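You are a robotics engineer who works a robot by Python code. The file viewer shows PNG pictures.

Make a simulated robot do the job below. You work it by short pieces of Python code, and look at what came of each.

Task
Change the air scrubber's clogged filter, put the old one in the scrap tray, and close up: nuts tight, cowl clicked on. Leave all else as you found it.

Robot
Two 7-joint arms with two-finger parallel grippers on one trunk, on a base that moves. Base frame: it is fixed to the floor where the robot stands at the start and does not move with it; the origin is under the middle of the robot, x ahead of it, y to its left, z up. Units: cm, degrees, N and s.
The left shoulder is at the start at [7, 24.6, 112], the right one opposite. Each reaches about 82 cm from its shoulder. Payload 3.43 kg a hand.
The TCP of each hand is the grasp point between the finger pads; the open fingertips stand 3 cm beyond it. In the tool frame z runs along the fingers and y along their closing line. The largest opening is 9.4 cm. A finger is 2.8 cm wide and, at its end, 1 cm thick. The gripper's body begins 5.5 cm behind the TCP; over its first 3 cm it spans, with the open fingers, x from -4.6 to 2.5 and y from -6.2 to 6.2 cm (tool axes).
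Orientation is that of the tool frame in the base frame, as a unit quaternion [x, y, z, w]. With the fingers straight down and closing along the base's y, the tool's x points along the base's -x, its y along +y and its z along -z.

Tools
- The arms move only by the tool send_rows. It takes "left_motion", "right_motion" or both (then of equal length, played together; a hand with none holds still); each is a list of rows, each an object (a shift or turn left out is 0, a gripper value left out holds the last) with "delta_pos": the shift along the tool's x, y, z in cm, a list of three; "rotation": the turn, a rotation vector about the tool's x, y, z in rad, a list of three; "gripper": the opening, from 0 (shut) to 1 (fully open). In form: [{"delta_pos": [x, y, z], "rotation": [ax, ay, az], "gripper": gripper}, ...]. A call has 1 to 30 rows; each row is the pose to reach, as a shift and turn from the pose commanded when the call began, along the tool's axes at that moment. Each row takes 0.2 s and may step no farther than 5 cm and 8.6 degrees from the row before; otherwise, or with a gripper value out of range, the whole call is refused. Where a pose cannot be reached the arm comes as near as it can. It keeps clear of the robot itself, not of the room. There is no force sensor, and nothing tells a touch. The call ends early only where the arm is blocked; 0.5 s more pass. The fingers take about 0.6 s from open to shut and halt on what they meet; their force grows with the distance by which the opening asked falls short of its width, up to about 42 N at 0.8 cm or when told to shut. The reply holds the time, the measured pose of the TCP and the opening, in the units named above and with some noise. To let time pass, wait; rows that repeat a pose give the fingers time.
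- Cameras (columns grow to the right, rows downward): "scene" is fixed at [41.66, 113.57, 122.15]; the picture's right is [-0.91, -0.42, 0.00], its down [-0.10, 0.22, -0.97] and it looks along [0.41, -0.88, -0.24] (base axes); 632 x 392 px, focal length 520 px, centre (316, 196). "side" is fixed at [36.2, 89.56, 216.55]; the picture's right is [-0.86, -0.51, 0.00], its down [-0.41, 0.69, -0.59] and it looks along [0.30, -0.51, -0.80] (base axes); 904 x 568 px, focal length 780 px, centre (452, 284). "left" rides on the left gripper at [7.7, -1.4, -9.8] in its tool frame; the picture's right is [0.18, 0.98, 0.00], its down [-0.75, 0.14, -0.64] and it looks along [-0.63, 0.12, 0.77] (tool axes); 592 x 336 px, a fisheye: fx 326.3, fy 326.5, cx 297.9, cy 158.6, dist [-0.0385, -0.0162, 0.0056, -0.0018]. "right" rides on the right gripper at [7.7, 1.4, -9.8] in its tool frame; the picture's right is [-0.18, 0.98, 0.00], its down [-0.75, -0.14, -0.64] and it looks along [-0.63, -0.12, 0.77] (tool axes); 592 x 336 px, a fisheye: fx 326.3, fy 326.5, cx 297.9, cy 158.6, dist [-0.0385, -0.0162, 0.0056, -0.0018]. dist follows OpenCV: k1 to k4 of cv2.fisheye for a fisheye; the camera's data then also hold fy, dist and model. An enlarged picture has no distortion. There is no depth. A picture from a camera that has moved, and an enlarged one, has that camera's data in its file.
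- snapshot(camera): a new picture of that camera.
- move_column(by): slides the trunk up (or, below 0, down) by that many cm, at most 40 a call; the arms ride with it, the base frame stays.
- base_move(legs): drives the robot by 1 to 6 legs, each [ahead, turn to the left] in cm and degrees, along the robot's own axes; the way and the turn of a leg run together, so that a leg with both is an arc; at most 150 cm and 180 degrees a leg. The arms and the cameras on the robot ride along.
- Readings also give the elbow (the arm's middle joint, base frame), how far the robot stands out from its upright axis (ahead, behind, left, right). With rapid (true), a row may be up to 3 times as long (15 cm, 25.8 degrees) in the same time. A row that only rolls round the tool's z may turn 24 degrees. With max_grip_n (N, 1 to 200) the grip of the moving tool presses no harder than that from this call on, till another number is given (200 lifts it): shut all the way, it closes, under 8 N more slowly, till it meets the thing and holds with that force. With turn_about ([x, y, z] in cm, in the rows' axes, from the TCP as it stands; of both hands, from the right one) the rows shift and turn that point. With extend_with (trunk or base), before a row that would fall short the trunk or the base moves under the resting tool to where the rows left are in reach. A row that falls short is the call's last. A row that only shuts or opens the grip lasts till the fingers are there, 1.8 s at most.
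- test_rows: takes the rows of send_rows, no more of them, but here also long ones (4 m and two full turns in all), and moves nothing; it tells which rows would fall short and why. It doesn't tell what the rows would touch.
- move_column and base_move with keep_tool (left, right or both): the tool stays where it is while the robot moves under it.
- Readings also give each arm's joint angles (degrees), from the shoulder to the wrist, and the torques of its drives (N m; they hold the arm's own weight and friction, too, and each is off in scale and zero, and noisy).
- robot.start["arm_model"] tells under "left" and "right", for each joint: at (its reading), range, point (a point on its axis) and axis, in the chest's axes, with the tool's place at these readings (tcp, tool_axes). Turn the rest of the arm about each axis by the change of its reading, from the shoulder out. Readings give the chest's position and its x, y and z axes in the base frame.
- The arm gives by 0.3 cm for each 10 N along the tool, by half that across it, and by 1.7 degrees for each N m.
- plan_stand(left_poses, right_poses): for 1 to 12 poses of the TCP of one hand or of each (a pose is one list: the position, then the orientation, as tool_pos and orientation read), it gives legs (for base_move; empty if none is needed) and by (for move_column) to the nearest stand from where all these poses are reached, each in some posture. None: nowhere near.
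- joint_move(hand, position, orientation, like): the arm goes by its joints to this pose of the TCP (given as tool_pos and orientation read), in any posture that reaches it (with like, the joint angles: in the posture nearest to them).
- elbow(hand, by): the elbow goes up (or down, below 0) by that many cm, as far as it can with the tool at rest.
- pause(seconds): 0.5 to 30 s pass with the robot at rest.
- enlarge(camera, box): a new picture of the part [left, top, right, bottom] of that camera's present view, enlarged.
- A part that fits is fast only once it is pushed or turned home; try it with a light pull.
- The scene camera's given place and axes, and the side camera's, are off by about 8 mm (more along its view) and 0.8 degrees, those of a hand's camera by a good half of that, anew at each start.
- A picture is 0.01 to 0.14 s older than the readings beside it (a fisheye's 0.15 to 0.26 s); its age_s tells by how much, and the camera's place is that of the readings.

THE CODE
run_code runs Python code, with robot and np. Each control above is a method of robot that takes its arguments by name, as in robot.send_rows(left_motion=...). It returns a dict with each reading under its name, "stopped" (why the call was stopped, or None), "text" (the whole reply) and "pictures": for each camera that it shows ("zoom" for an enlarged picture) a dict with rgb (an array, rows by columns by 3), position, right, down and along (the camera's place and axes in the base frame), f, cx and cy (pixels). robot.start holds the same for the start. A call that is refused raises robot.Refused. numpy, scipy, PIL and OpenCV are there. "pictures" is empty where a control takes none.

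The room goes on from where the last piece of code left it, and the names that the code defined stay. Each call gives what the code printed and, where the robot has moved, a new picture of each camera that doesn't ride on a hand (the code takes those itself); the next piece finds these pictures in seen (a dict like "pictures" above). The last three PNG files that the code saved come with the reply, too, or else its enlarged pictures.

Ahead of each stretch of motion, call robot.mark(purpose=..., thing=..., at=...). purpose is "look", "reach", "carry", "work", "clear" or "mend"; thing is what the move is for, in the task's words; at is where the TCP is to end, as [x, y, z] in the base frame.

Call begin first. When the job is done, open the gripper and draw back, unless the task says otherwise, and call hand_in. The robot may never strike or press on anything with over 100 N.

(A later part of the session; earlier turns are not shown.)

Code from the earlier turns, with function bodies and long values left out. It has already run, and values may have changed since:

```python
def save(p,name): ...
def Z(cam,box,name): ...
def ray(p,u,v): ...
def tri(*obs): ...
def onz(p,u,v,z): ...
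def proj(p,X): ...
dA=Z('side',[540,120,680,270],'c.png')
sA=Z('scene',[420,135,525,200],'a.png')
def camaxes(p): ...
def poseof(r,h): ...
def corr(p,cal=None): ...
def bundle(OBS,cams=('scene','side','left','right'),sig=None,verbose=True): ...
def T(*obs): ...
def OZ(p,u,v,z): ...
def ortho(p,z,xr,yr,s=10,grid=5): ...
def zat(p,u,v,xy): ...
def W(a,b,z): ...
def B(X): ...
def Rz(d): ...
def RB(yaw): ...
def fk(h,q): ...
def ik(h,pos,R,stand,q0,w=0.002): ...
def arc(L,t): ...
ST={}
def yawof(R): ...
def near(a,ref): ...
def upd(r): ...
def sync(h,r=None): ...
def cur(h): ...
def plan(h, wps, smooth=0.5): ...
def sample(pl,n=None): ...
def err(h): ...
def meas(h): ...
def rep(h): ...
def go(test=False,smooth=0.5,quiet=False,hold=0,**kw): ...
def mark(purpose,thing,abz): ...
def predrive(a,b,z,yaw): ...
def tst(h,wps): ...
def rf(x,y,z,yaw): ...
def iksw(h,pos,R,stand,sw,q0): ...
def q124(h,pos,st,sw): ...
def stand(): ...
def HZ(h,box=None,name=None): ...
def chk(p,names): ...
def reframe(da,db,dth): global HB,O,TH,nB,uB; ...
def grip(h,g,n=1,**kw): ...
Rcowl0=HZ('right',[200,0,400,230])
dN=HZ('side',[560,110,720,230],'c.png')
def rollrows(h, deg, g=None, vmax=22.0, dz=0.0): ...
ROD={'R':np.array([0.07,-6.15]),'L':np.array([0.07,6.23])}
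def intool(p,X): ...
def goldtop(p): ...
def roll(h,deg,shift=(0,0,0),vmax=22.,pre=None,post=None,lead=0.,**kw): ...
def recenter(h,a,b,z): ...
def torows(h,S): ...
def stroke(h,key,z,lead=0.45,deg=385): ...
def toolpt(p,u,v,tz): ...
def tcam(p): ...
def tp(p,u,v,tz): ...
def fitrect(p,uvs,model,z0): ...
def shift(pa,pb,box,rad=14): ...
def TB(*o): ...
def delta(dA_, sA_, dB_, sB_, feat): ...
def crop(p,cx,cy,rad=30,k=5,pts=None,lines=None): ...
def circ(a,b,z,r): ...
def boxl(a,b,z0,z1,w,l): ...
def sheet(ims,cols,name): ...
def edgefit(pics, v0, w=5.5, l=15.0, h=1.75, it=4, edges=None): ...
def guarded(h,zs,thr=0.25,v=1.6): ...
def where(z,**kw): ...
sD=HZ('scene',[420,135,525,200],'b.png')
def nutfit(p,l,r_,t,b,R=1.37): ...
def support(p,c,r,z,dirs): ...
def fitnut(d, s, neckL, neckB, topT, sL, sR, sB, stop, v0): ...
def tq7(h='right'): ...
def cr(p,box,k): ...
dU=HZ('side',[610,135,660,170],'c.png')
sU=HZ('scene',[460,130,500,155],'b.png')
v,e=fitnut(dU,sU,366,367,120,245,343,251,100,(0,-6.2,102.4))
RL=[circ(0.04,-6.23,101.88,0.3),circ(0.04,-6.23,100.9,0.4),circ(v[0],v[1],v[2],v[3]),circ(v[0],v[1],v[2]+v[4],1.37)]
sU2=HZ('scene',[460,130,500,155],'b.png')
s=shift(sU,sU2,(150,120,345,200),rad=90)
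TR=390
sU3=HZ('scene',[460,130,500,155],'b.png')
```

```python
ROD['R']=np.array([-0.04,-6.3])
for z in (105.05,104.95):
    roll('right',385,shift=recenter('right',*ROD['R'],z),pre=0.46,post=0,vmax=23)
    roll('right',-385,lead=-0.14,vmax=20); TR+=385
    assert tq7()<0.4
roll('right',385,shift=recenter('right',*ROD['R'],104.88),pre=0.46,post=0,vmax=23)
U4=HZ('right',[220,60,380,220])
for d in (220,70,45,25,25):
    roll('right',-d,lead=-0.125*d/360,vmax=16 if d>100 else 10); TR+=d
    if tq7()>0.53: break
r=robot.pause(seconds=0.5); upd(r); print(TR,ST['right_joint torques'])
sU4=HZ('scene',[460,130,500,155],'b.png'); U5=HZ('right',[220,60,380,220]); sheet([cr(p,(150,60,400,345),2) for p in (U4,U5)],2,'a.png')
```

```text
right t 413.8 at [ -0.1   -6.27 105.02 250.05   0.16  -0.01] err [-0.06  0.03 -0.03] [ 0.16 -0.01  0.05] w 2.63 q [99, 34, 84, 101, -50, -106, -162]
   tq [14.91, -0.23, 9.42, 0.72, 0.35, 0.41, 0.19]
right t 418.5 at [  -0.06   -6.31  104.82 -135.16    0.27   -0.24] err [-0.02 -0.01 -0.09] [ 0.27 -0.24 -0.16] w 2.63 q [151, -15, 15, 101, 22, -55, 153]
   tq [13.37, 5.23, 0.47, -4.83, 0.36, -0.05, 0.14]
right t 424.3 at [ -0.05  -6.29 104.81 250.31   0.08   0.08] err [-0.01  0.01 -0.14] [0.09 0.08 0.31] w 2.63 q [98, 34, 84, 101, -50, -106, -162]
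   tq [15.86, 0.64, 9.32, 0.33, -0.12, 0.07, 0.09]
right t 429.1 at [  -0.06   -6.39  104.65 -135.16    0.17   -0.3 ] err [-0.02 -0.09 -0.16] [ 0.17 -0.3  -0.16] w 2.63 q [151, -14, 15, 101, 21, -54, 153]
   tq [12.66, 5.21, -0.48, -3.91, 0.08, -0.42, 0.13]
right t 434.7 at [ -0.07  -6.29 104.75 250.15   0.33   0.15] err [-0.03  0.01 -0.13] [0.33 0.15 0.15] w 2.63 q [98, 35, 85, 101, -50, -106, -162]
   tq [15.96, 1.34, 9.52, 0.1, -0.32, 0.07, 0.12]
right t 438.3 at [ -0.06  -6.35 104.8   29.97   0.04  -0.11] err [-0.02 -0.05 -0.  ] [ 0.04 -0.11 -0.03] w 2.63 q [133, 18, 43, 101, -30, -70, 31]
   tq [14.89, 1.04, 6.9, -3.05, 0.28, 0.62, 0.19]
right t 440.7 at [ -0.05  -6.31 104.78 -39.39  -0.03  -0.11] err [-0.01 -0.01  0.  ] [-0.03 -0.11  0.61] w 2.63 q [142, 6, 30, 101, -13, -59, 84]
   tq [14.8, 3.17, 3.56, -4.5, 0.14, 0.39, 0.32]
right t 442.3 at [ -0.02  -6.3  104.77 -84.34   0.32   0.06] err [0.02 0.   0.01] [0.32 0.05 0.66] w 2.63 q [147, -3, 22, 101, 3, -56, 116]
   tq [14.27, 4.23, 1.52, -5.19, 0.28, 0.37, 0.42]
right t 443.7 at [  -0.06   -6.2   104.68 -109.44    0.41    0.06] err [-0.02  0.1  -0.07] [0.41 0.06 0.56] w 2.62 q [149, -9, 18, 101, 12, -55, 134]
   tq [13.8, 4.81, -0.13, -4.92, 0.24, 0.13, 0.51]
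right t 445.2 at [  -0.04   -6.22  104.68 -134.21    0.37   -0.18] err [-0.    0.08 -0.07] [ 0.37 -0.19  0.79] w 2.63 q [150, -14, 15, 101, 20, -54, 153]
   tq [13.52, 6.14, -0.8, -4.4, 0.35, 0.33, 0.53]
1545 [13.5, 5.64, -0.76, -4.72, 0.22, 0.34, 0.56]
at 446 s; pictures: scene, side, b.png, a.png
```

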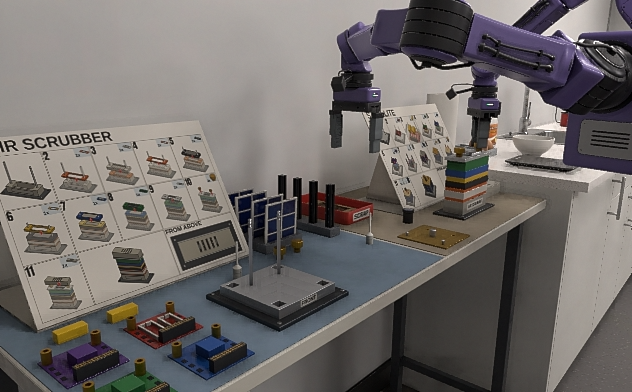

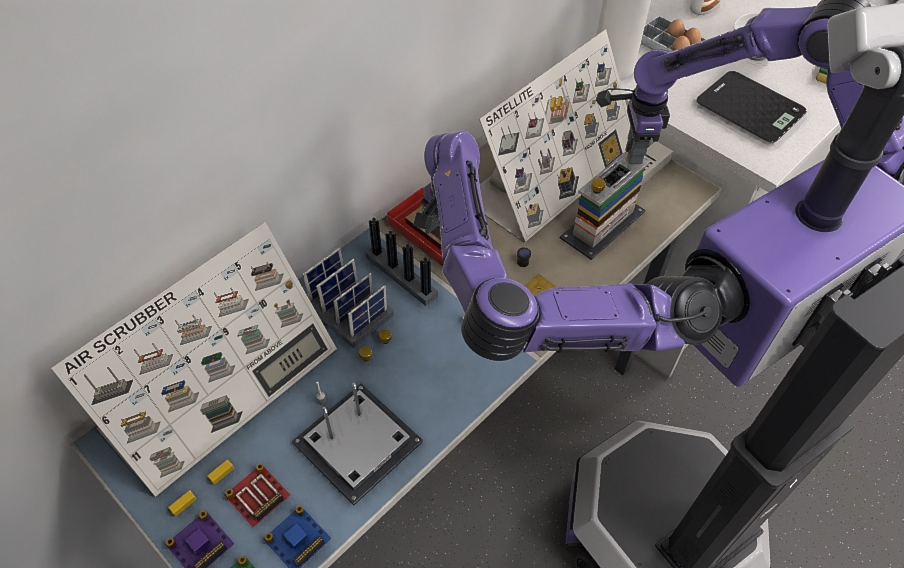

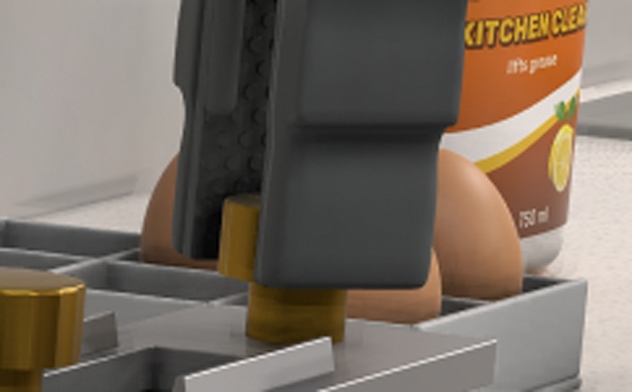

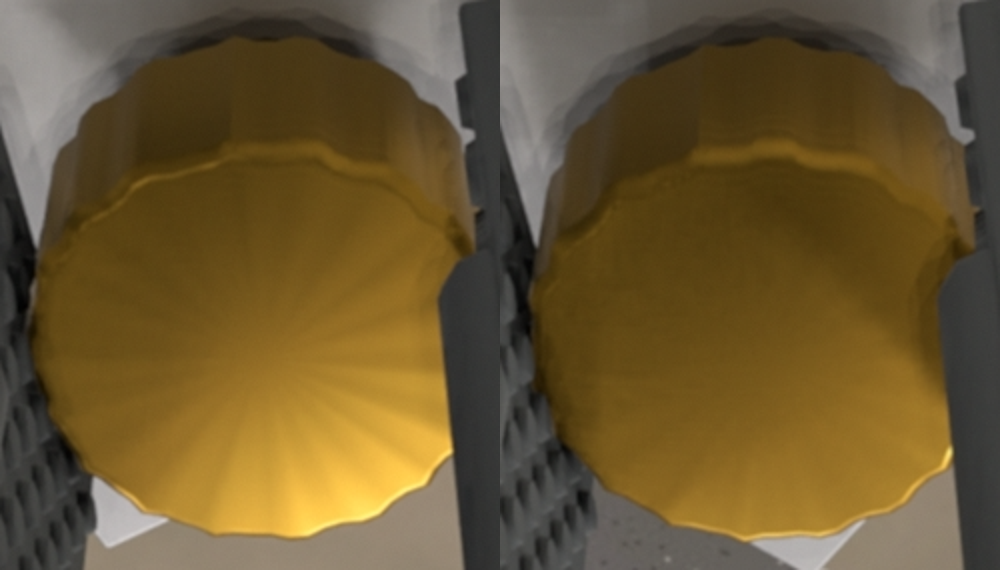

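```python
mark('clear','right nut',(0,-6.3,108))
grip('right',0.46)
wp=[(-0.04,-6.3,108,-128,None,8),(3.4,-19.2,107,-10,0.75,12,42),(3.4,-19.2,94,90,0.75,12,42)]
r=go(test=True,right=wp+[(3.4,-19.2,88.8,90,0.75,5)]); assert 'every row' in r['text']
mark('reach','cowl',(3.4,-19.2,88.8))
go(right=wp,smooth=0.6,hold=2)
Wc=HZ('right',[200,0,400,230],'a.png'); dN2=HZ('side',[560,110,720,230],'c.png'); sF=HZ('scene',[420,135,525,200],'b.png')
print('nuts vs start (side)',shift(dN,dN2,(215,315,295,400)),shift(dN,dN2,(398,190,455,255)),'plate',shift(dN,dN2,(155,365,200,410)),shift(dN,dN2,(245,425,290,460)),shift(dN,dN2,(320,335,360,375)),'bolt',shift(dN,dN2,(435,455,480,490)))
for n,p in (('no nuts',sD),('now',sF)): print(n,[shift(sA,p,b) for b in [(175,150,260,172),(175,200,260,225),(300,182,400,215),(380,110,412,135)]])
```

```text
right t 446.3 at [  -0.02   -6.2   104.66 -134.8     0.37   -0.19] err [ 0.02  0.1  -0.09] [ 0.37 -0.19  0.2 ] w 4.33 q [150, -14, 15, 101, 20, -54, 153]
   tq [13.78, 5.11, -0.62, -4.82, 0.0, 0.07, 0.15]
36 rows; every row is in reach
right t 453.7 at [  3.36 -19.1   93.93  89.97   0.41  -0.03] err [-0.04  0.1  -0.07] [ 0.41 -0.03 -0.03] w 7.04 q [112, 35, 46, 90, -50, -71, -40]
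nuts vs start (side) [-0.75  0.07  0.92] [-0.39  0.69  0.91] plate [-0.71  0.69  0.94] [-1.35 -0.14  0.96] [-1.34 -0.23  0.97] bolt [-0.   -0.04  0.99]
no nuts [array([4.86, 0.01, 1.  ]), array([ 4.16, -0.  ,  0.87]), array([ 7.83, -4.03,  0.91]), array([ -9.35, -14.  ,   0.86])]
now [array([-5.05, -0.01,  1.  ]), array([2.74, 1.02, 0.86]), array([-0.23, -0.06,  0.96]), array([-3.07,  1.05,  0.99])]
at 454 s; pictures: scene, side, a.png, c.png, b.png
```

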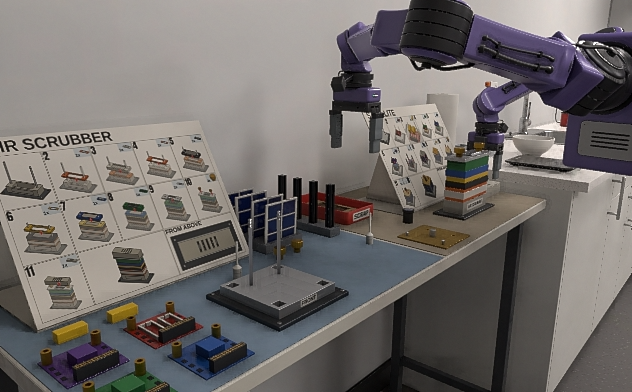

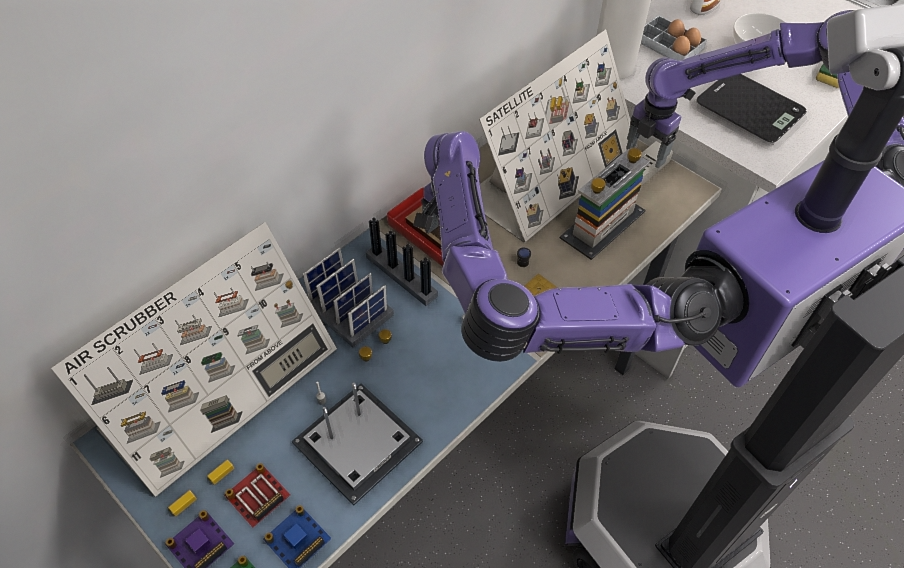

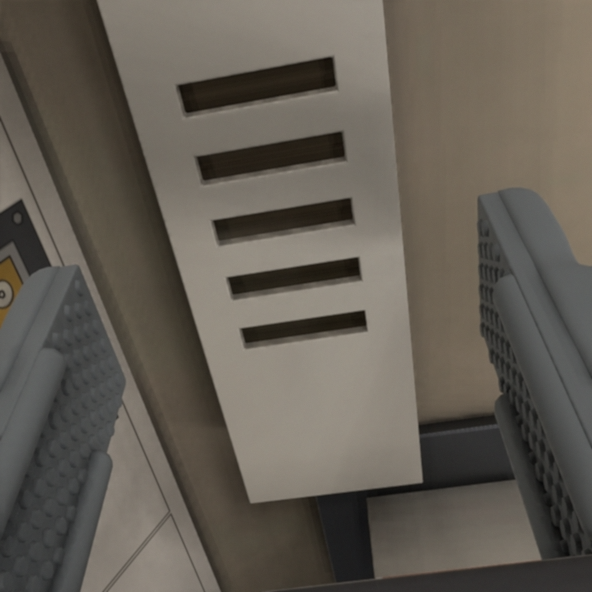

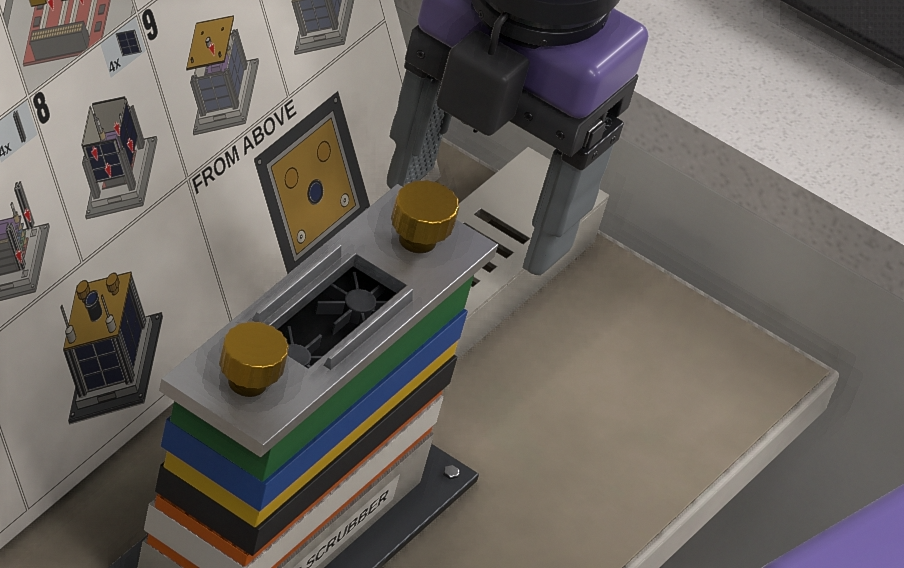

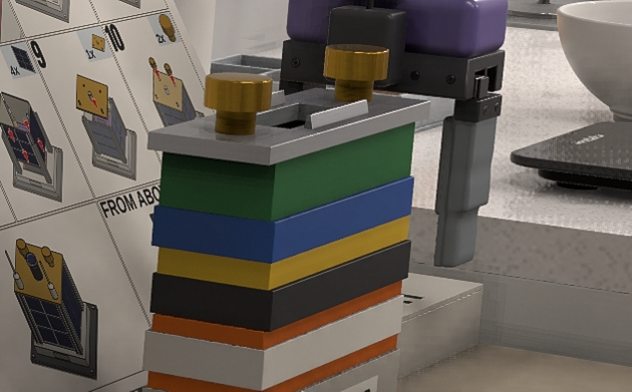

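```python
c0,c1=B(OZ(Wc,249,503,88.35)),B(OZ(Wc,423,483,88.35)); print(c0,c1,(c0+c1)/2-[0,8.5,0])
go(right=[(3.4,-19.2,90,90,0.72,6),(3.4,-19.2,88.85,90,0.72,3)],smooth=0.5)
grip('right',0,n=2,max_grip_n=42)
Wc2=HZ('right',[200,0,400,230],'a.png'); save(Rcowl0,'b.png')
print([shift(Rcowl0,Wc2,b) for b in [(120,130,200,200),(300,110,380,180),(210,420,280,470),(350,400,420,450)]])
```

```text
[  6.032 -10.817  88.35 ] [  0.965 -10.76   88.35 ] [  3.498 -19.289  88.35 ]
right t 455.7 at [  3.38 -19.03  88.73  89.97   0.41  -0.03] err [-0.02  0.17 -0.12] [ 0.41 -0.03 -0.03] w 6.84 q [106, 32, 44, 86, -53, -64, -42]
right t 456.6 at [  3.35 -19.04  88.77  89.97   0.41  -0.03] err [-0.05  0.16 -0.08] [ 0.41 -0.03 -0.03] w 4.98 q [106, 32, 44, 87, -54, -64, -41]
   tq [16.81, -0.3, 7.05, -1.38, -0.18, 0.01, 0.17]
[array([10.9 ,  2.05,  0.93]), array([8.7 , 2.75, 0.97]), array([10.2 , -0.11,  0.83]), array([-0.67, -1.4 ,  0.82])]
at 457 s; pictures: scene, side, a.png, b.png
```

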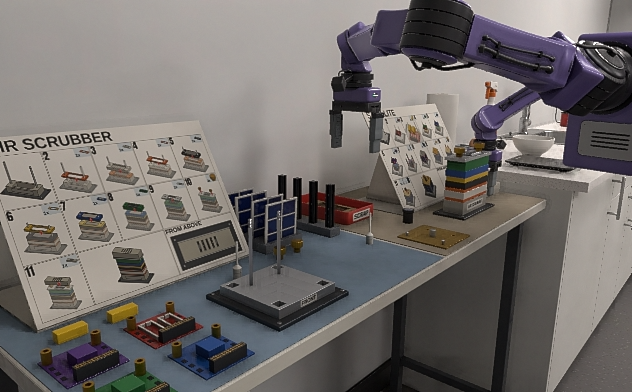

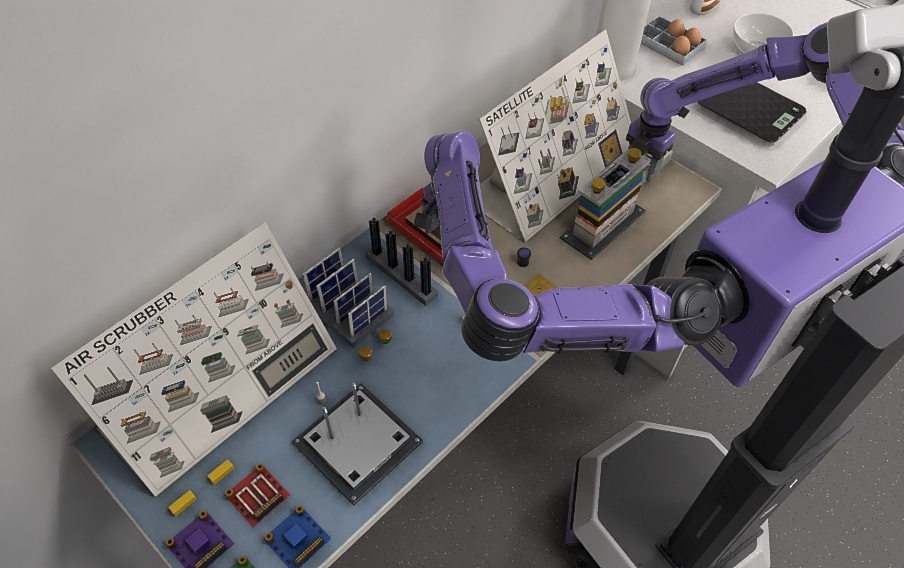

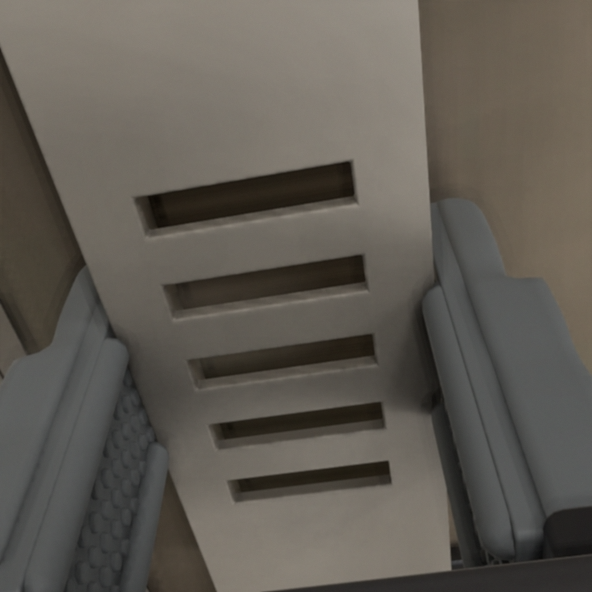

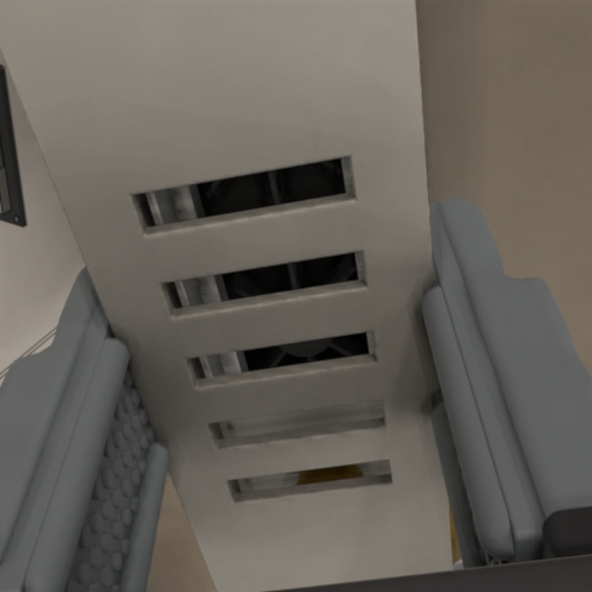

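```python
wp=[(None,None,92,90,None,7),(3.4,-19.2,109,90,None,13),(0,0.12,109,90,None,12),(0,0.12,107.5,90,None,5),(0,0.12,105.6,90,None,3)]
r=go(test=True,right=wp); assert 'every row' in r['text']
mark('carry','cowl',(0,0.15,104.4))
go(right=wp,smooth=0.7,hold=3); print('   tq',ST['right_joint torques'])
dW1=HZ('side',[540,120,680,270],'c.png'); sW1=HZ('scene',[420,135,525,200],'b.png')
hw,hl,hh=2.5,8.5,3.2
EC=[((hw,hl,0.3),(hw,hl,hh-0.3)),((-hw,hl,0.3),(-hw,hl,hh-0.3)),((-hw,-hl,0.3),(-hw,-hl,hh-0.3)),((hw,hl-0.3,hh),(hw,5.5,hh)),((-hw,hl-0.3,hh),(-hw,4,hh)),((hw-0.3,hl,hh),(-hw+0.3,hl,hh))]
sA['cam']='scene'
print('start',*edgefit([dA,sA],(0,0,100.8,0),edges=EC)); print('now  ',*edgefit([dW1,sW1],(0,0,101.9,0),edges=EC))
```

```text
25 rows; every row is in reach
right t 462.5 at [ -0.09   0.19 105.48  89.97   0.41  -0.03] err [-0.09  0.07 -0.12] [ 0.41 -0.03 -0.03] w 4.98 q [126, 15, 55, 97, -33, -77, -17]
   tq [15.67, 3.1, 7.29, -3.21, -0.1, -0.02, 0.1]
start [  0.068  -0.055 100.869   0.094] [ 0.1  0.7  0.4 -0.6  0.5  0.1 -0.9  0.1 -0.2  0.1 -0.2  0.1]
now   [  0.053  -0.042 101.987  -0.184] [ 0.   0.6  0.3  0.4  0.3 -0.3 -1.  -0.2 -0.2  0.1 -0.2  0.1]
at 463 s; pictures: scene, side, c.png, b.png
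```

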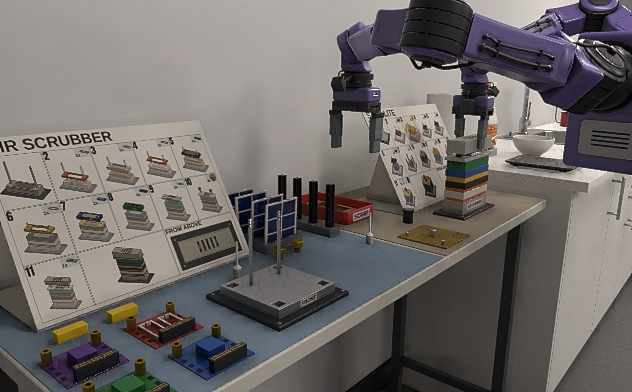

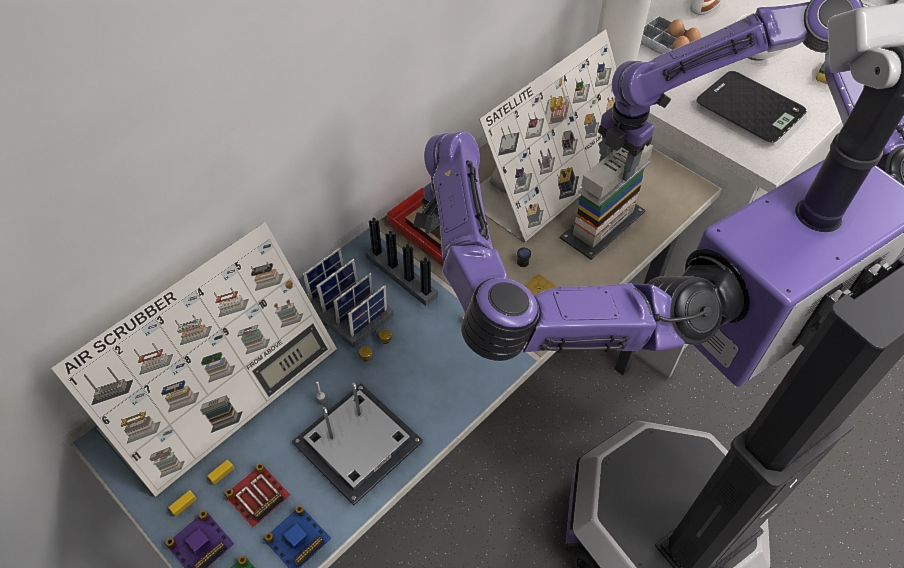

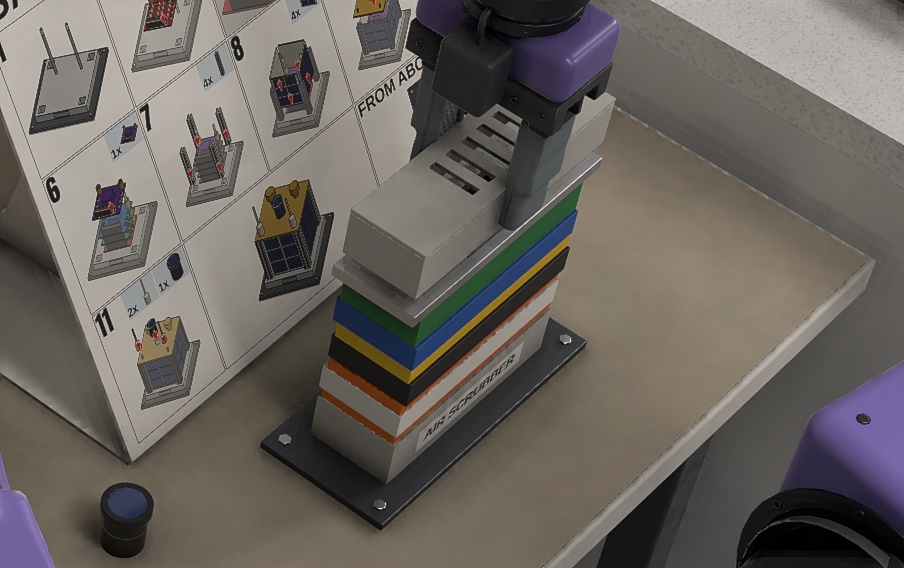

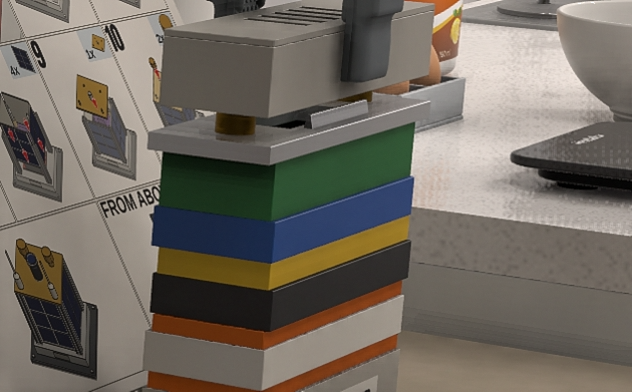

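```python
print(cur('right'), meas('right'))
print(ST['right_joint torques'])
p=HZ('side',[540,120,680,270],'a.png'); q=HZ('scene',[420,135,525,200],'b.png')
```

```text
[ -0.     0.12 105.6   90.     0.  ] [ -0.085   0.194 105.48   89.971   0.412  -0.031]
[15.67, 3.1, 7.29, -3.21, -0.1, -0.02, 0.1]
at 463 s; pictures: a.png, b.png
```

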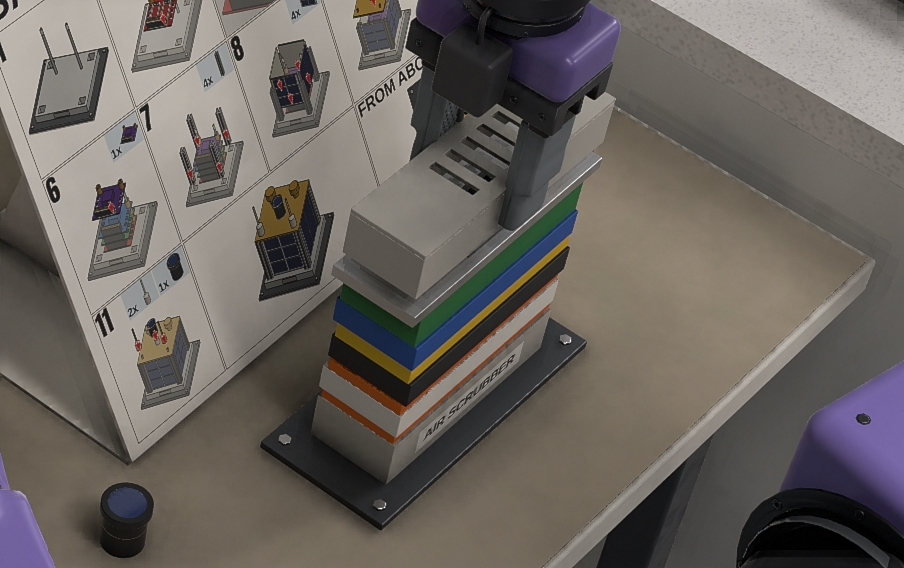

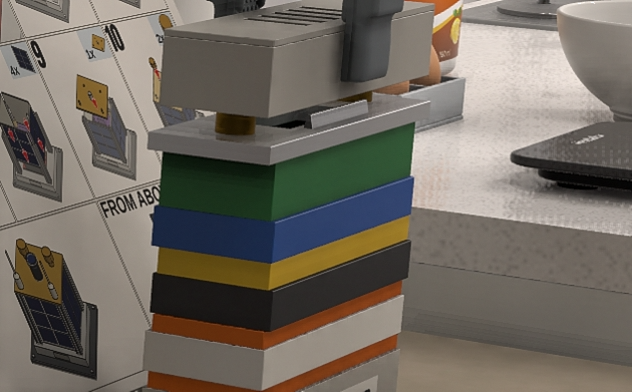

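```python
mark('work','cowl',(0.04,0.14,104.2))
go(right=[(0.04,0.14,104.3,90.2,None,1.5)],smooth=0.25)
print(ST['right_joint torques'])
print(edgefit([HZ('side',[540,120,680,270],'a.png'),HZ('scene',[420,135,525,200],'b.png')],(0,0,101.0,0),edges=EC))
```

```text
right t 463.9 at [  0.04   0.15 104.49  89.88   0.43  -0.19] err [-0.    0.01  0.19] [ 0.43 -0.19 -0.32] w 4.98 q [125, 14, 54, 97, -35, -75, -17]
[13.53, 2.04, 6.14, -2.53, -0.1, 0.16, 0.1]
(array([  0.165,  -0.097, 100.924,  -0.199]), array([-0. ,  0.6,  0.3,  0.5,  0.3, -0.3, -1.1, -0.2, -0.2,  0.1, -0.3,  0.1]))
at 464 s; pictures: scene, side, a.png, b.png
```

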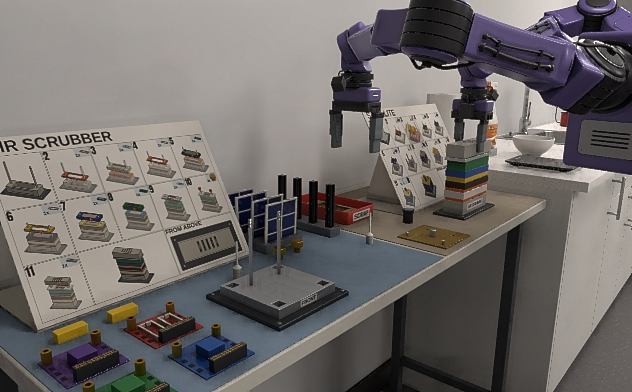

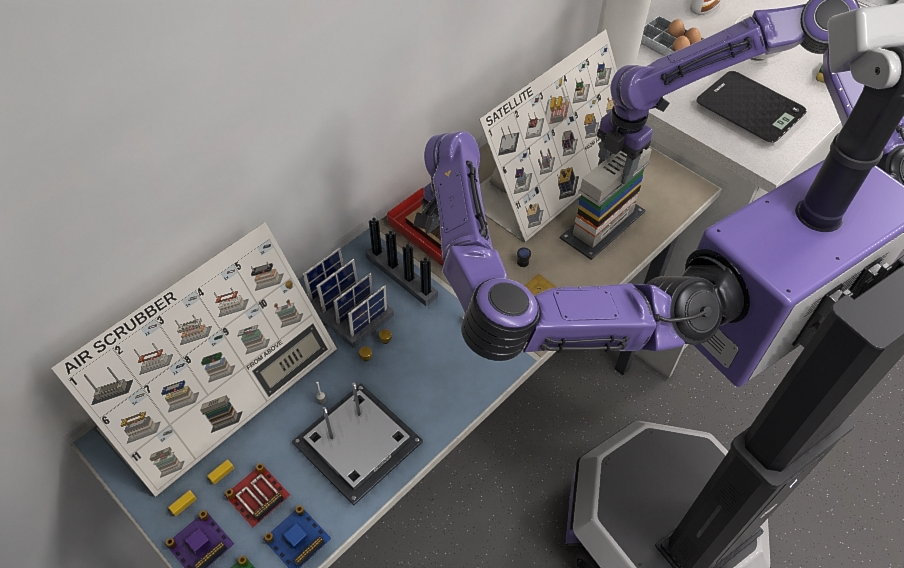

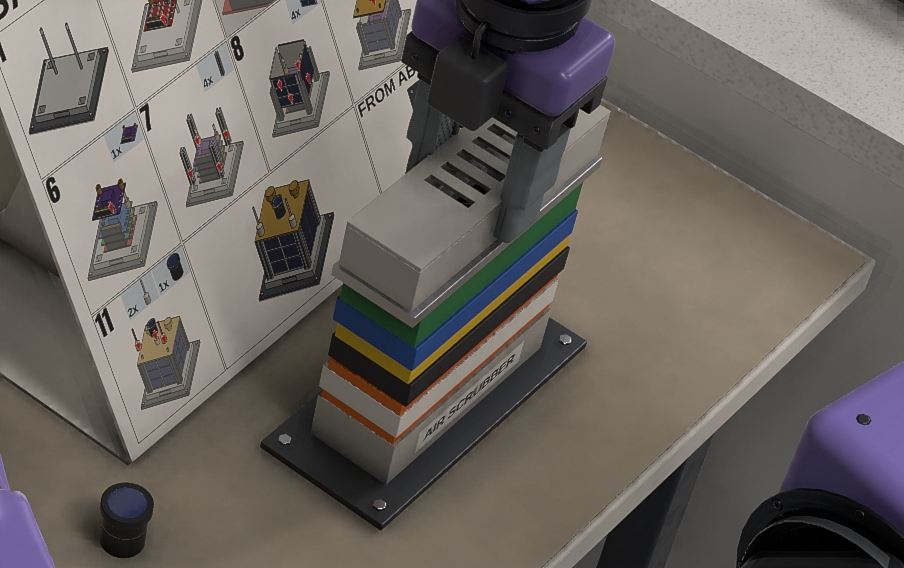

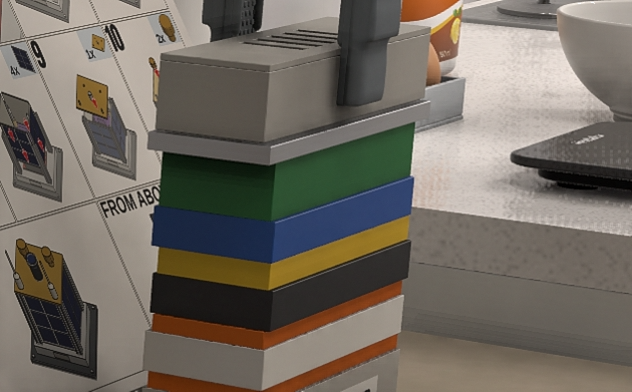

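```python
mark('work','cowl',(0.0,0.14,104.4))
go(right=[(0.0,0.14,103.4,90.2,None,1.5)],smooth=0.25)
print(ST['right_joint torques'])
pp=[HZ('side',[540,120,680,270],'a.png'),HZ('scene',[420,135,525,200],'b.png')]
print(edgefit(pp,(0,0,100.85,0),edges=EC))
```

```text
right t 465.1 at [ -0.01   0.16 104.28  89.88   0.43  -0.19] err [-0.01  0.02  0.88] [ 0.43 -0.19 -0.32] w 4.98 q [125, 14, 54, 97, -35, -75, -17]
[6.25, -0.76, 1.19, 1.81, 0.09, 0.35, 0.18]
(array([  0.137,  -0.043, 100.841,  -0.218]), array([ 0. ,  0.6,  0.4,  0.5,  0.2, -0.2, -1.2, -0.2, -0.2,  0.1, -0.3,  0.1]))
at 465 s; pictures: scene, side, a.png, b.png
```

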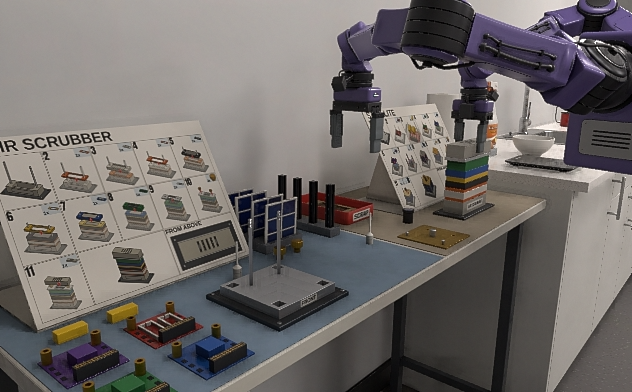

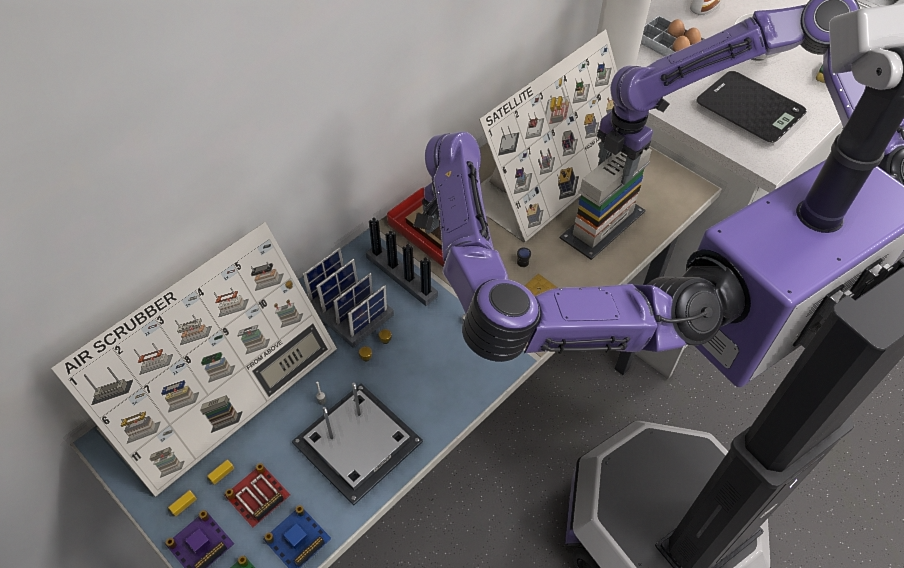

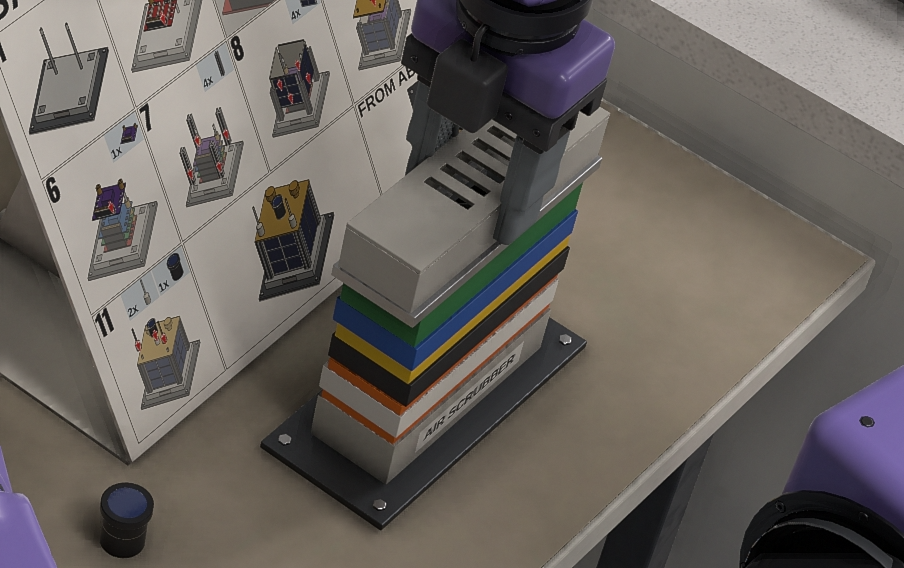

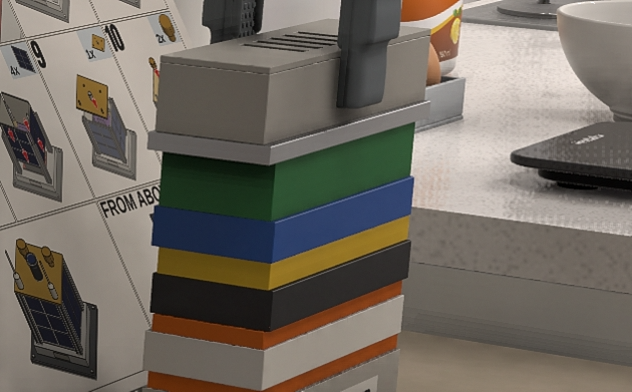

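```python
mark('work','cowl',(0.0,0.14,104.4))
go(right=[(0.0,0.14,104.7,90.2,None,1.5)],smooth=0.25)
print(ST['right_joint torques'])
pp=[HZ('side',[540,120,680,270],'a.png'),HZ('scene',[420,135,525,200],'b.png')]
print(edgefit(pp,(0,0,100.9,0),edges=EC))
```

```text
right t 466.7 at [ -0.01   0.16 104.29  89.88   0.41  -0.03] err [-0.01  0.02 -0.41] [ 0.41 -0.03 -0.32] w 4.98 q [125, 15, 54, 98, -35, -76, -17]
[18.7, 4.74, 8.6, -4.26, -0.16, -0.31, 0.08]
(array([  0.14 ,  -0.045, 100.843,  -0.203]), array([ 0.1,  0.6,  0.4,  0.4,  0.3, -0.2, -1.1, -0.2, -0.3, -0. , -0.2,  0.1]))
at 467 s; pictures: scene, side, a.png, b.png
```

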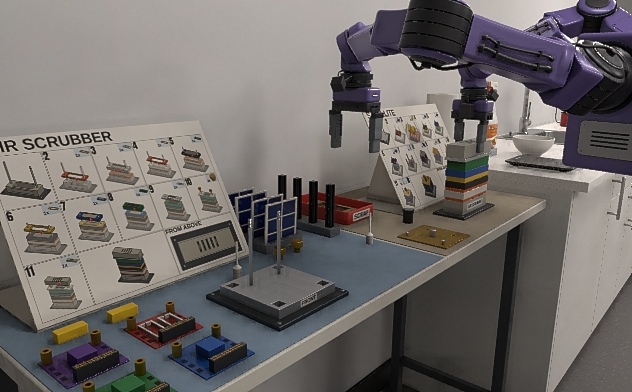

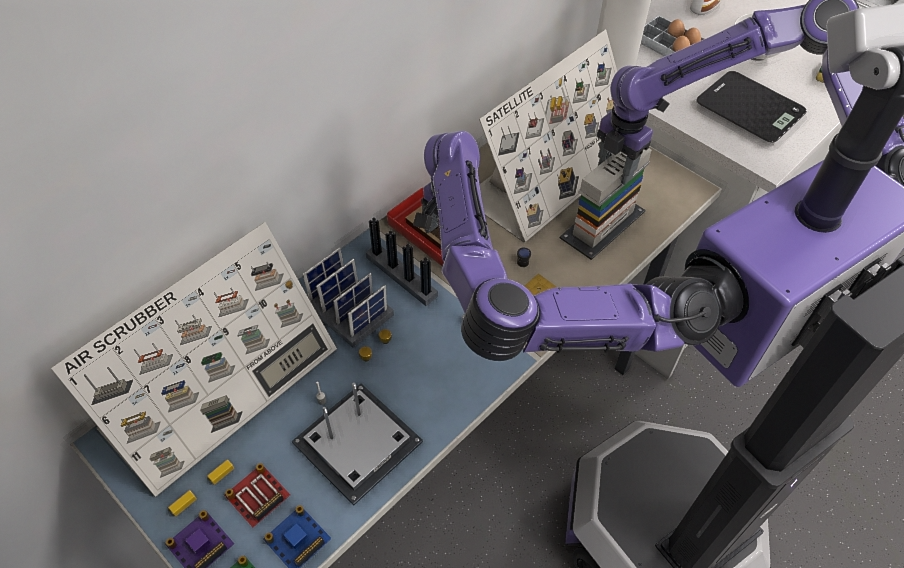

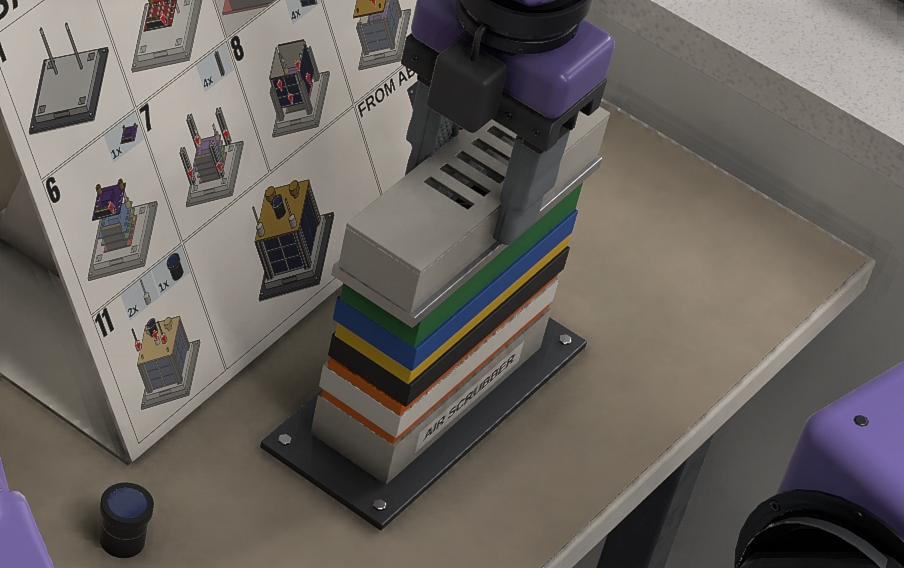

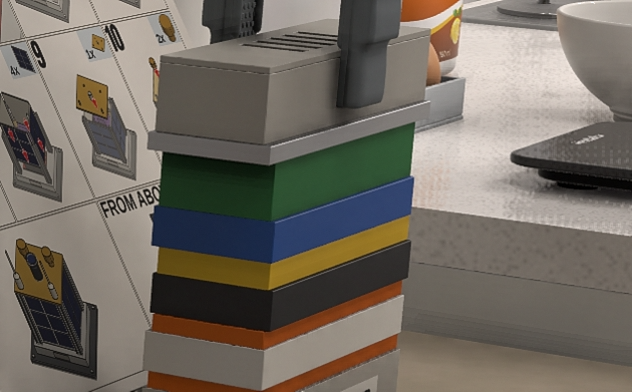

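```python
wp=[(0,0.14,111,90,0.8,8),(-8,-16,113,90,0.8,14)]
r=go(right=wp,test=True)
if 'every row' in r['text']:
    mark('clear','cowl',(-8,-16,113))
    grip('right',0.8)
    go(right=wp)
    pp=[HZ('side',[540,120,680,270],'a.png'),HZ('scene',[420,135,525,200],'b.png')]
    print(edgefit(pp,(0,0,100.85,0),edges=EC))
```

```text
13 rows; every row is in reach
right t 467.5 at [ -0.04   0.06 104.63  90.29   0.43  -0.19] err [-0.04 -0.08 -0.07] [ 0.43 -0.19  0.09] w 7.48 q [125, 15, 54, 97, -35, -76, -17]
   tq [14.7, 2.54, 7.2, -3.15, 0.0, -0.08, 0.08]
right t 470.7 at [ -8.1  -16.04 112.9   89.88   0.25  -0.05] err [-0.1  -0.04 -0.1 ] [ 0.25 -0.05 -0.12] w 7.48 q [145, 49, 47, 118, -31, -93, -22]
(array([  0.124,  -0.035, 100.959,   0.008]), array([ 0.1,  0.6,  0.3,  0.3,  0.3, -0.2, -1.1, -0.2, -0.2,  0. , -0.2,  0.1]))
at 471 s; pictures: scene, side, a.png, b.png
```

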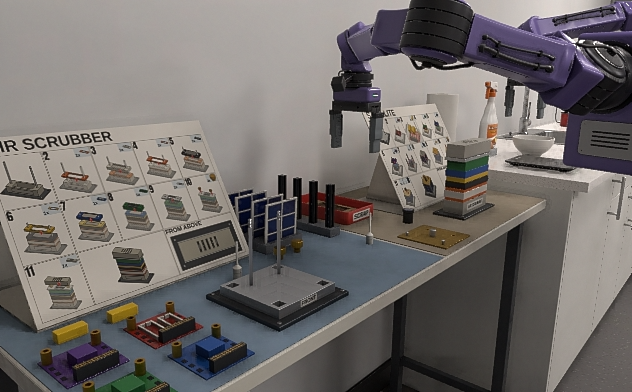

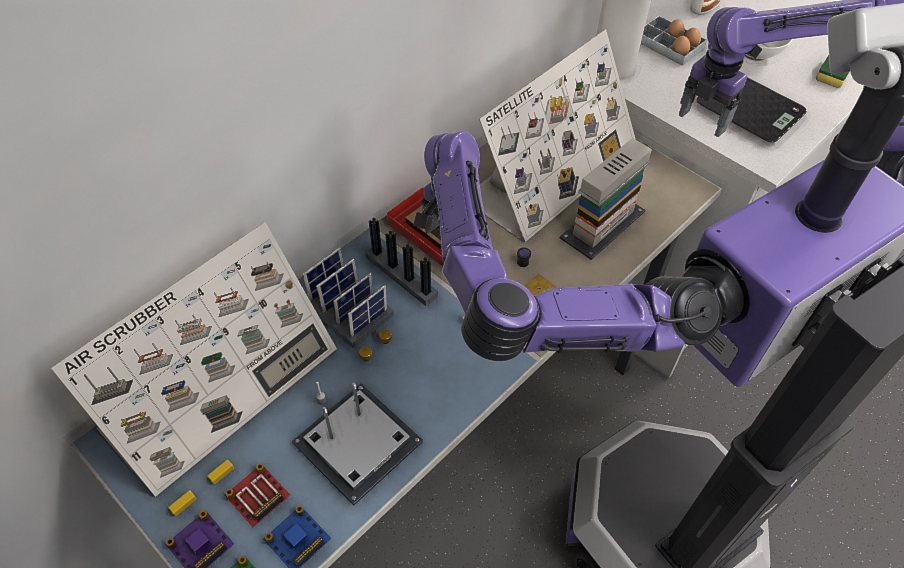

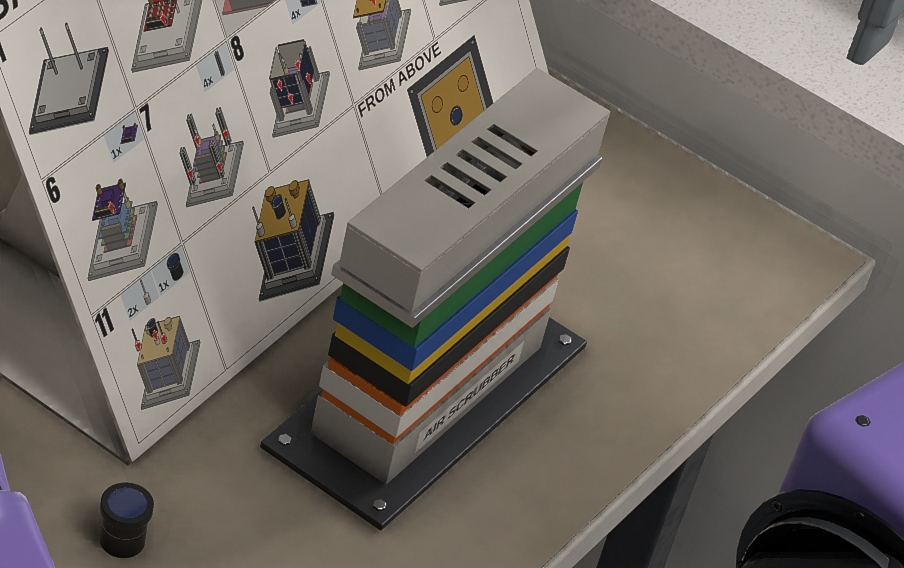

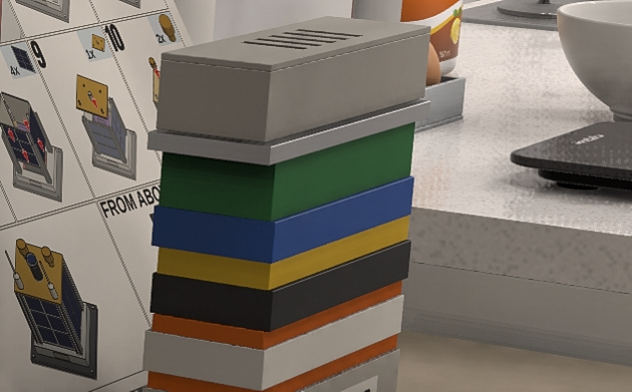

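```python
from PIL import Image
print(dA['rgb'].shape, sA['rgb'].shape, dA['f'], sA['f'], pp[0]['f'], pp[1]['f'], dA['cx'],pp[0]['cx'],sA['cx'],pp[1]['cx'])
print(edgefit([dA,sA],(0,0,100.85,0),edges=EC))
for i in range(3):
    pq=[HZ('side',[540,120,680,270]),HZ('scene',[420,135,525,200])]
    print(edgefit(pq,(0,0,100.9,0),edges=EC))
def cropat(p,X,w,h,s):
    u=proj(corr(p),np.array([W(*X)]))[0]
    im=Image.fromarray(np.asarray(p['rgb']).astype('uint8'))
    return im.crop((int(u[0]-w),int(u[1]-h),int(u[0]+w),int(u[1]+h))).resize((int(2*w*s),int(2*h*s)),Image.LANCZOS)
a=cropat(sA,(0,0,101.5),170,75,3); b=cropat(pq[1],(0,0,101.5),170,75,3)
o=Image.new('RGB',(a.width,a.height*2)); o.paste(a,(0,0)); o.paste(b,(0,a.height)); o.save('c1.png')
a=cropat(dA,(0,0,101.5),170,130,2); b=cropat(pq[0],(0,0,101.5),170,130,2)
o=Image.new('RGB',(a.width*2,a.height)); o.paste(a,(0,0)); o.paste(b,(a.width,0)); o.save('c2.png')
```

```text
(568, 904, 3) (392, 632, 3) 2954.7 3132.2 2954.7 3132.2 -146.3 -146.3 -626.0 -626.0
(array([  0.065,  -0.049, 100.87 ,   0.094]), array([ 0.1,  0.7,  0.4, -0.6,  0.5,  0.1, -0.9,  0.1, -0.2,  0.1, -0.2,  0.1]))
(array([  0.125,  -0.038, 100.959,   0.008]), array([ 0. ,  0.6,  0.3,  0.3,  0.3, -0.2, -1.1, -0.2, -0.2,  0. , -0.2,  0.1]))
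(array([  0.125,  -0.038, 100.959,   0.008]), array([ 0. ,  0.6,  0.3,  0.3,  0.3, -0.2, -1.1, -0.2, -0.2,  0. , -0.2,  0.1]))
(array([  0.125,  -0.038, 100.959,   0.008]), array([ 0. ,  0.6,  0.3,  0.3,  0.3, -0.2, -1.1, -0.2, -0.2,  0. , -0.2,  0.1]))
at 471 s; pictures: c1.png, c2.png
```

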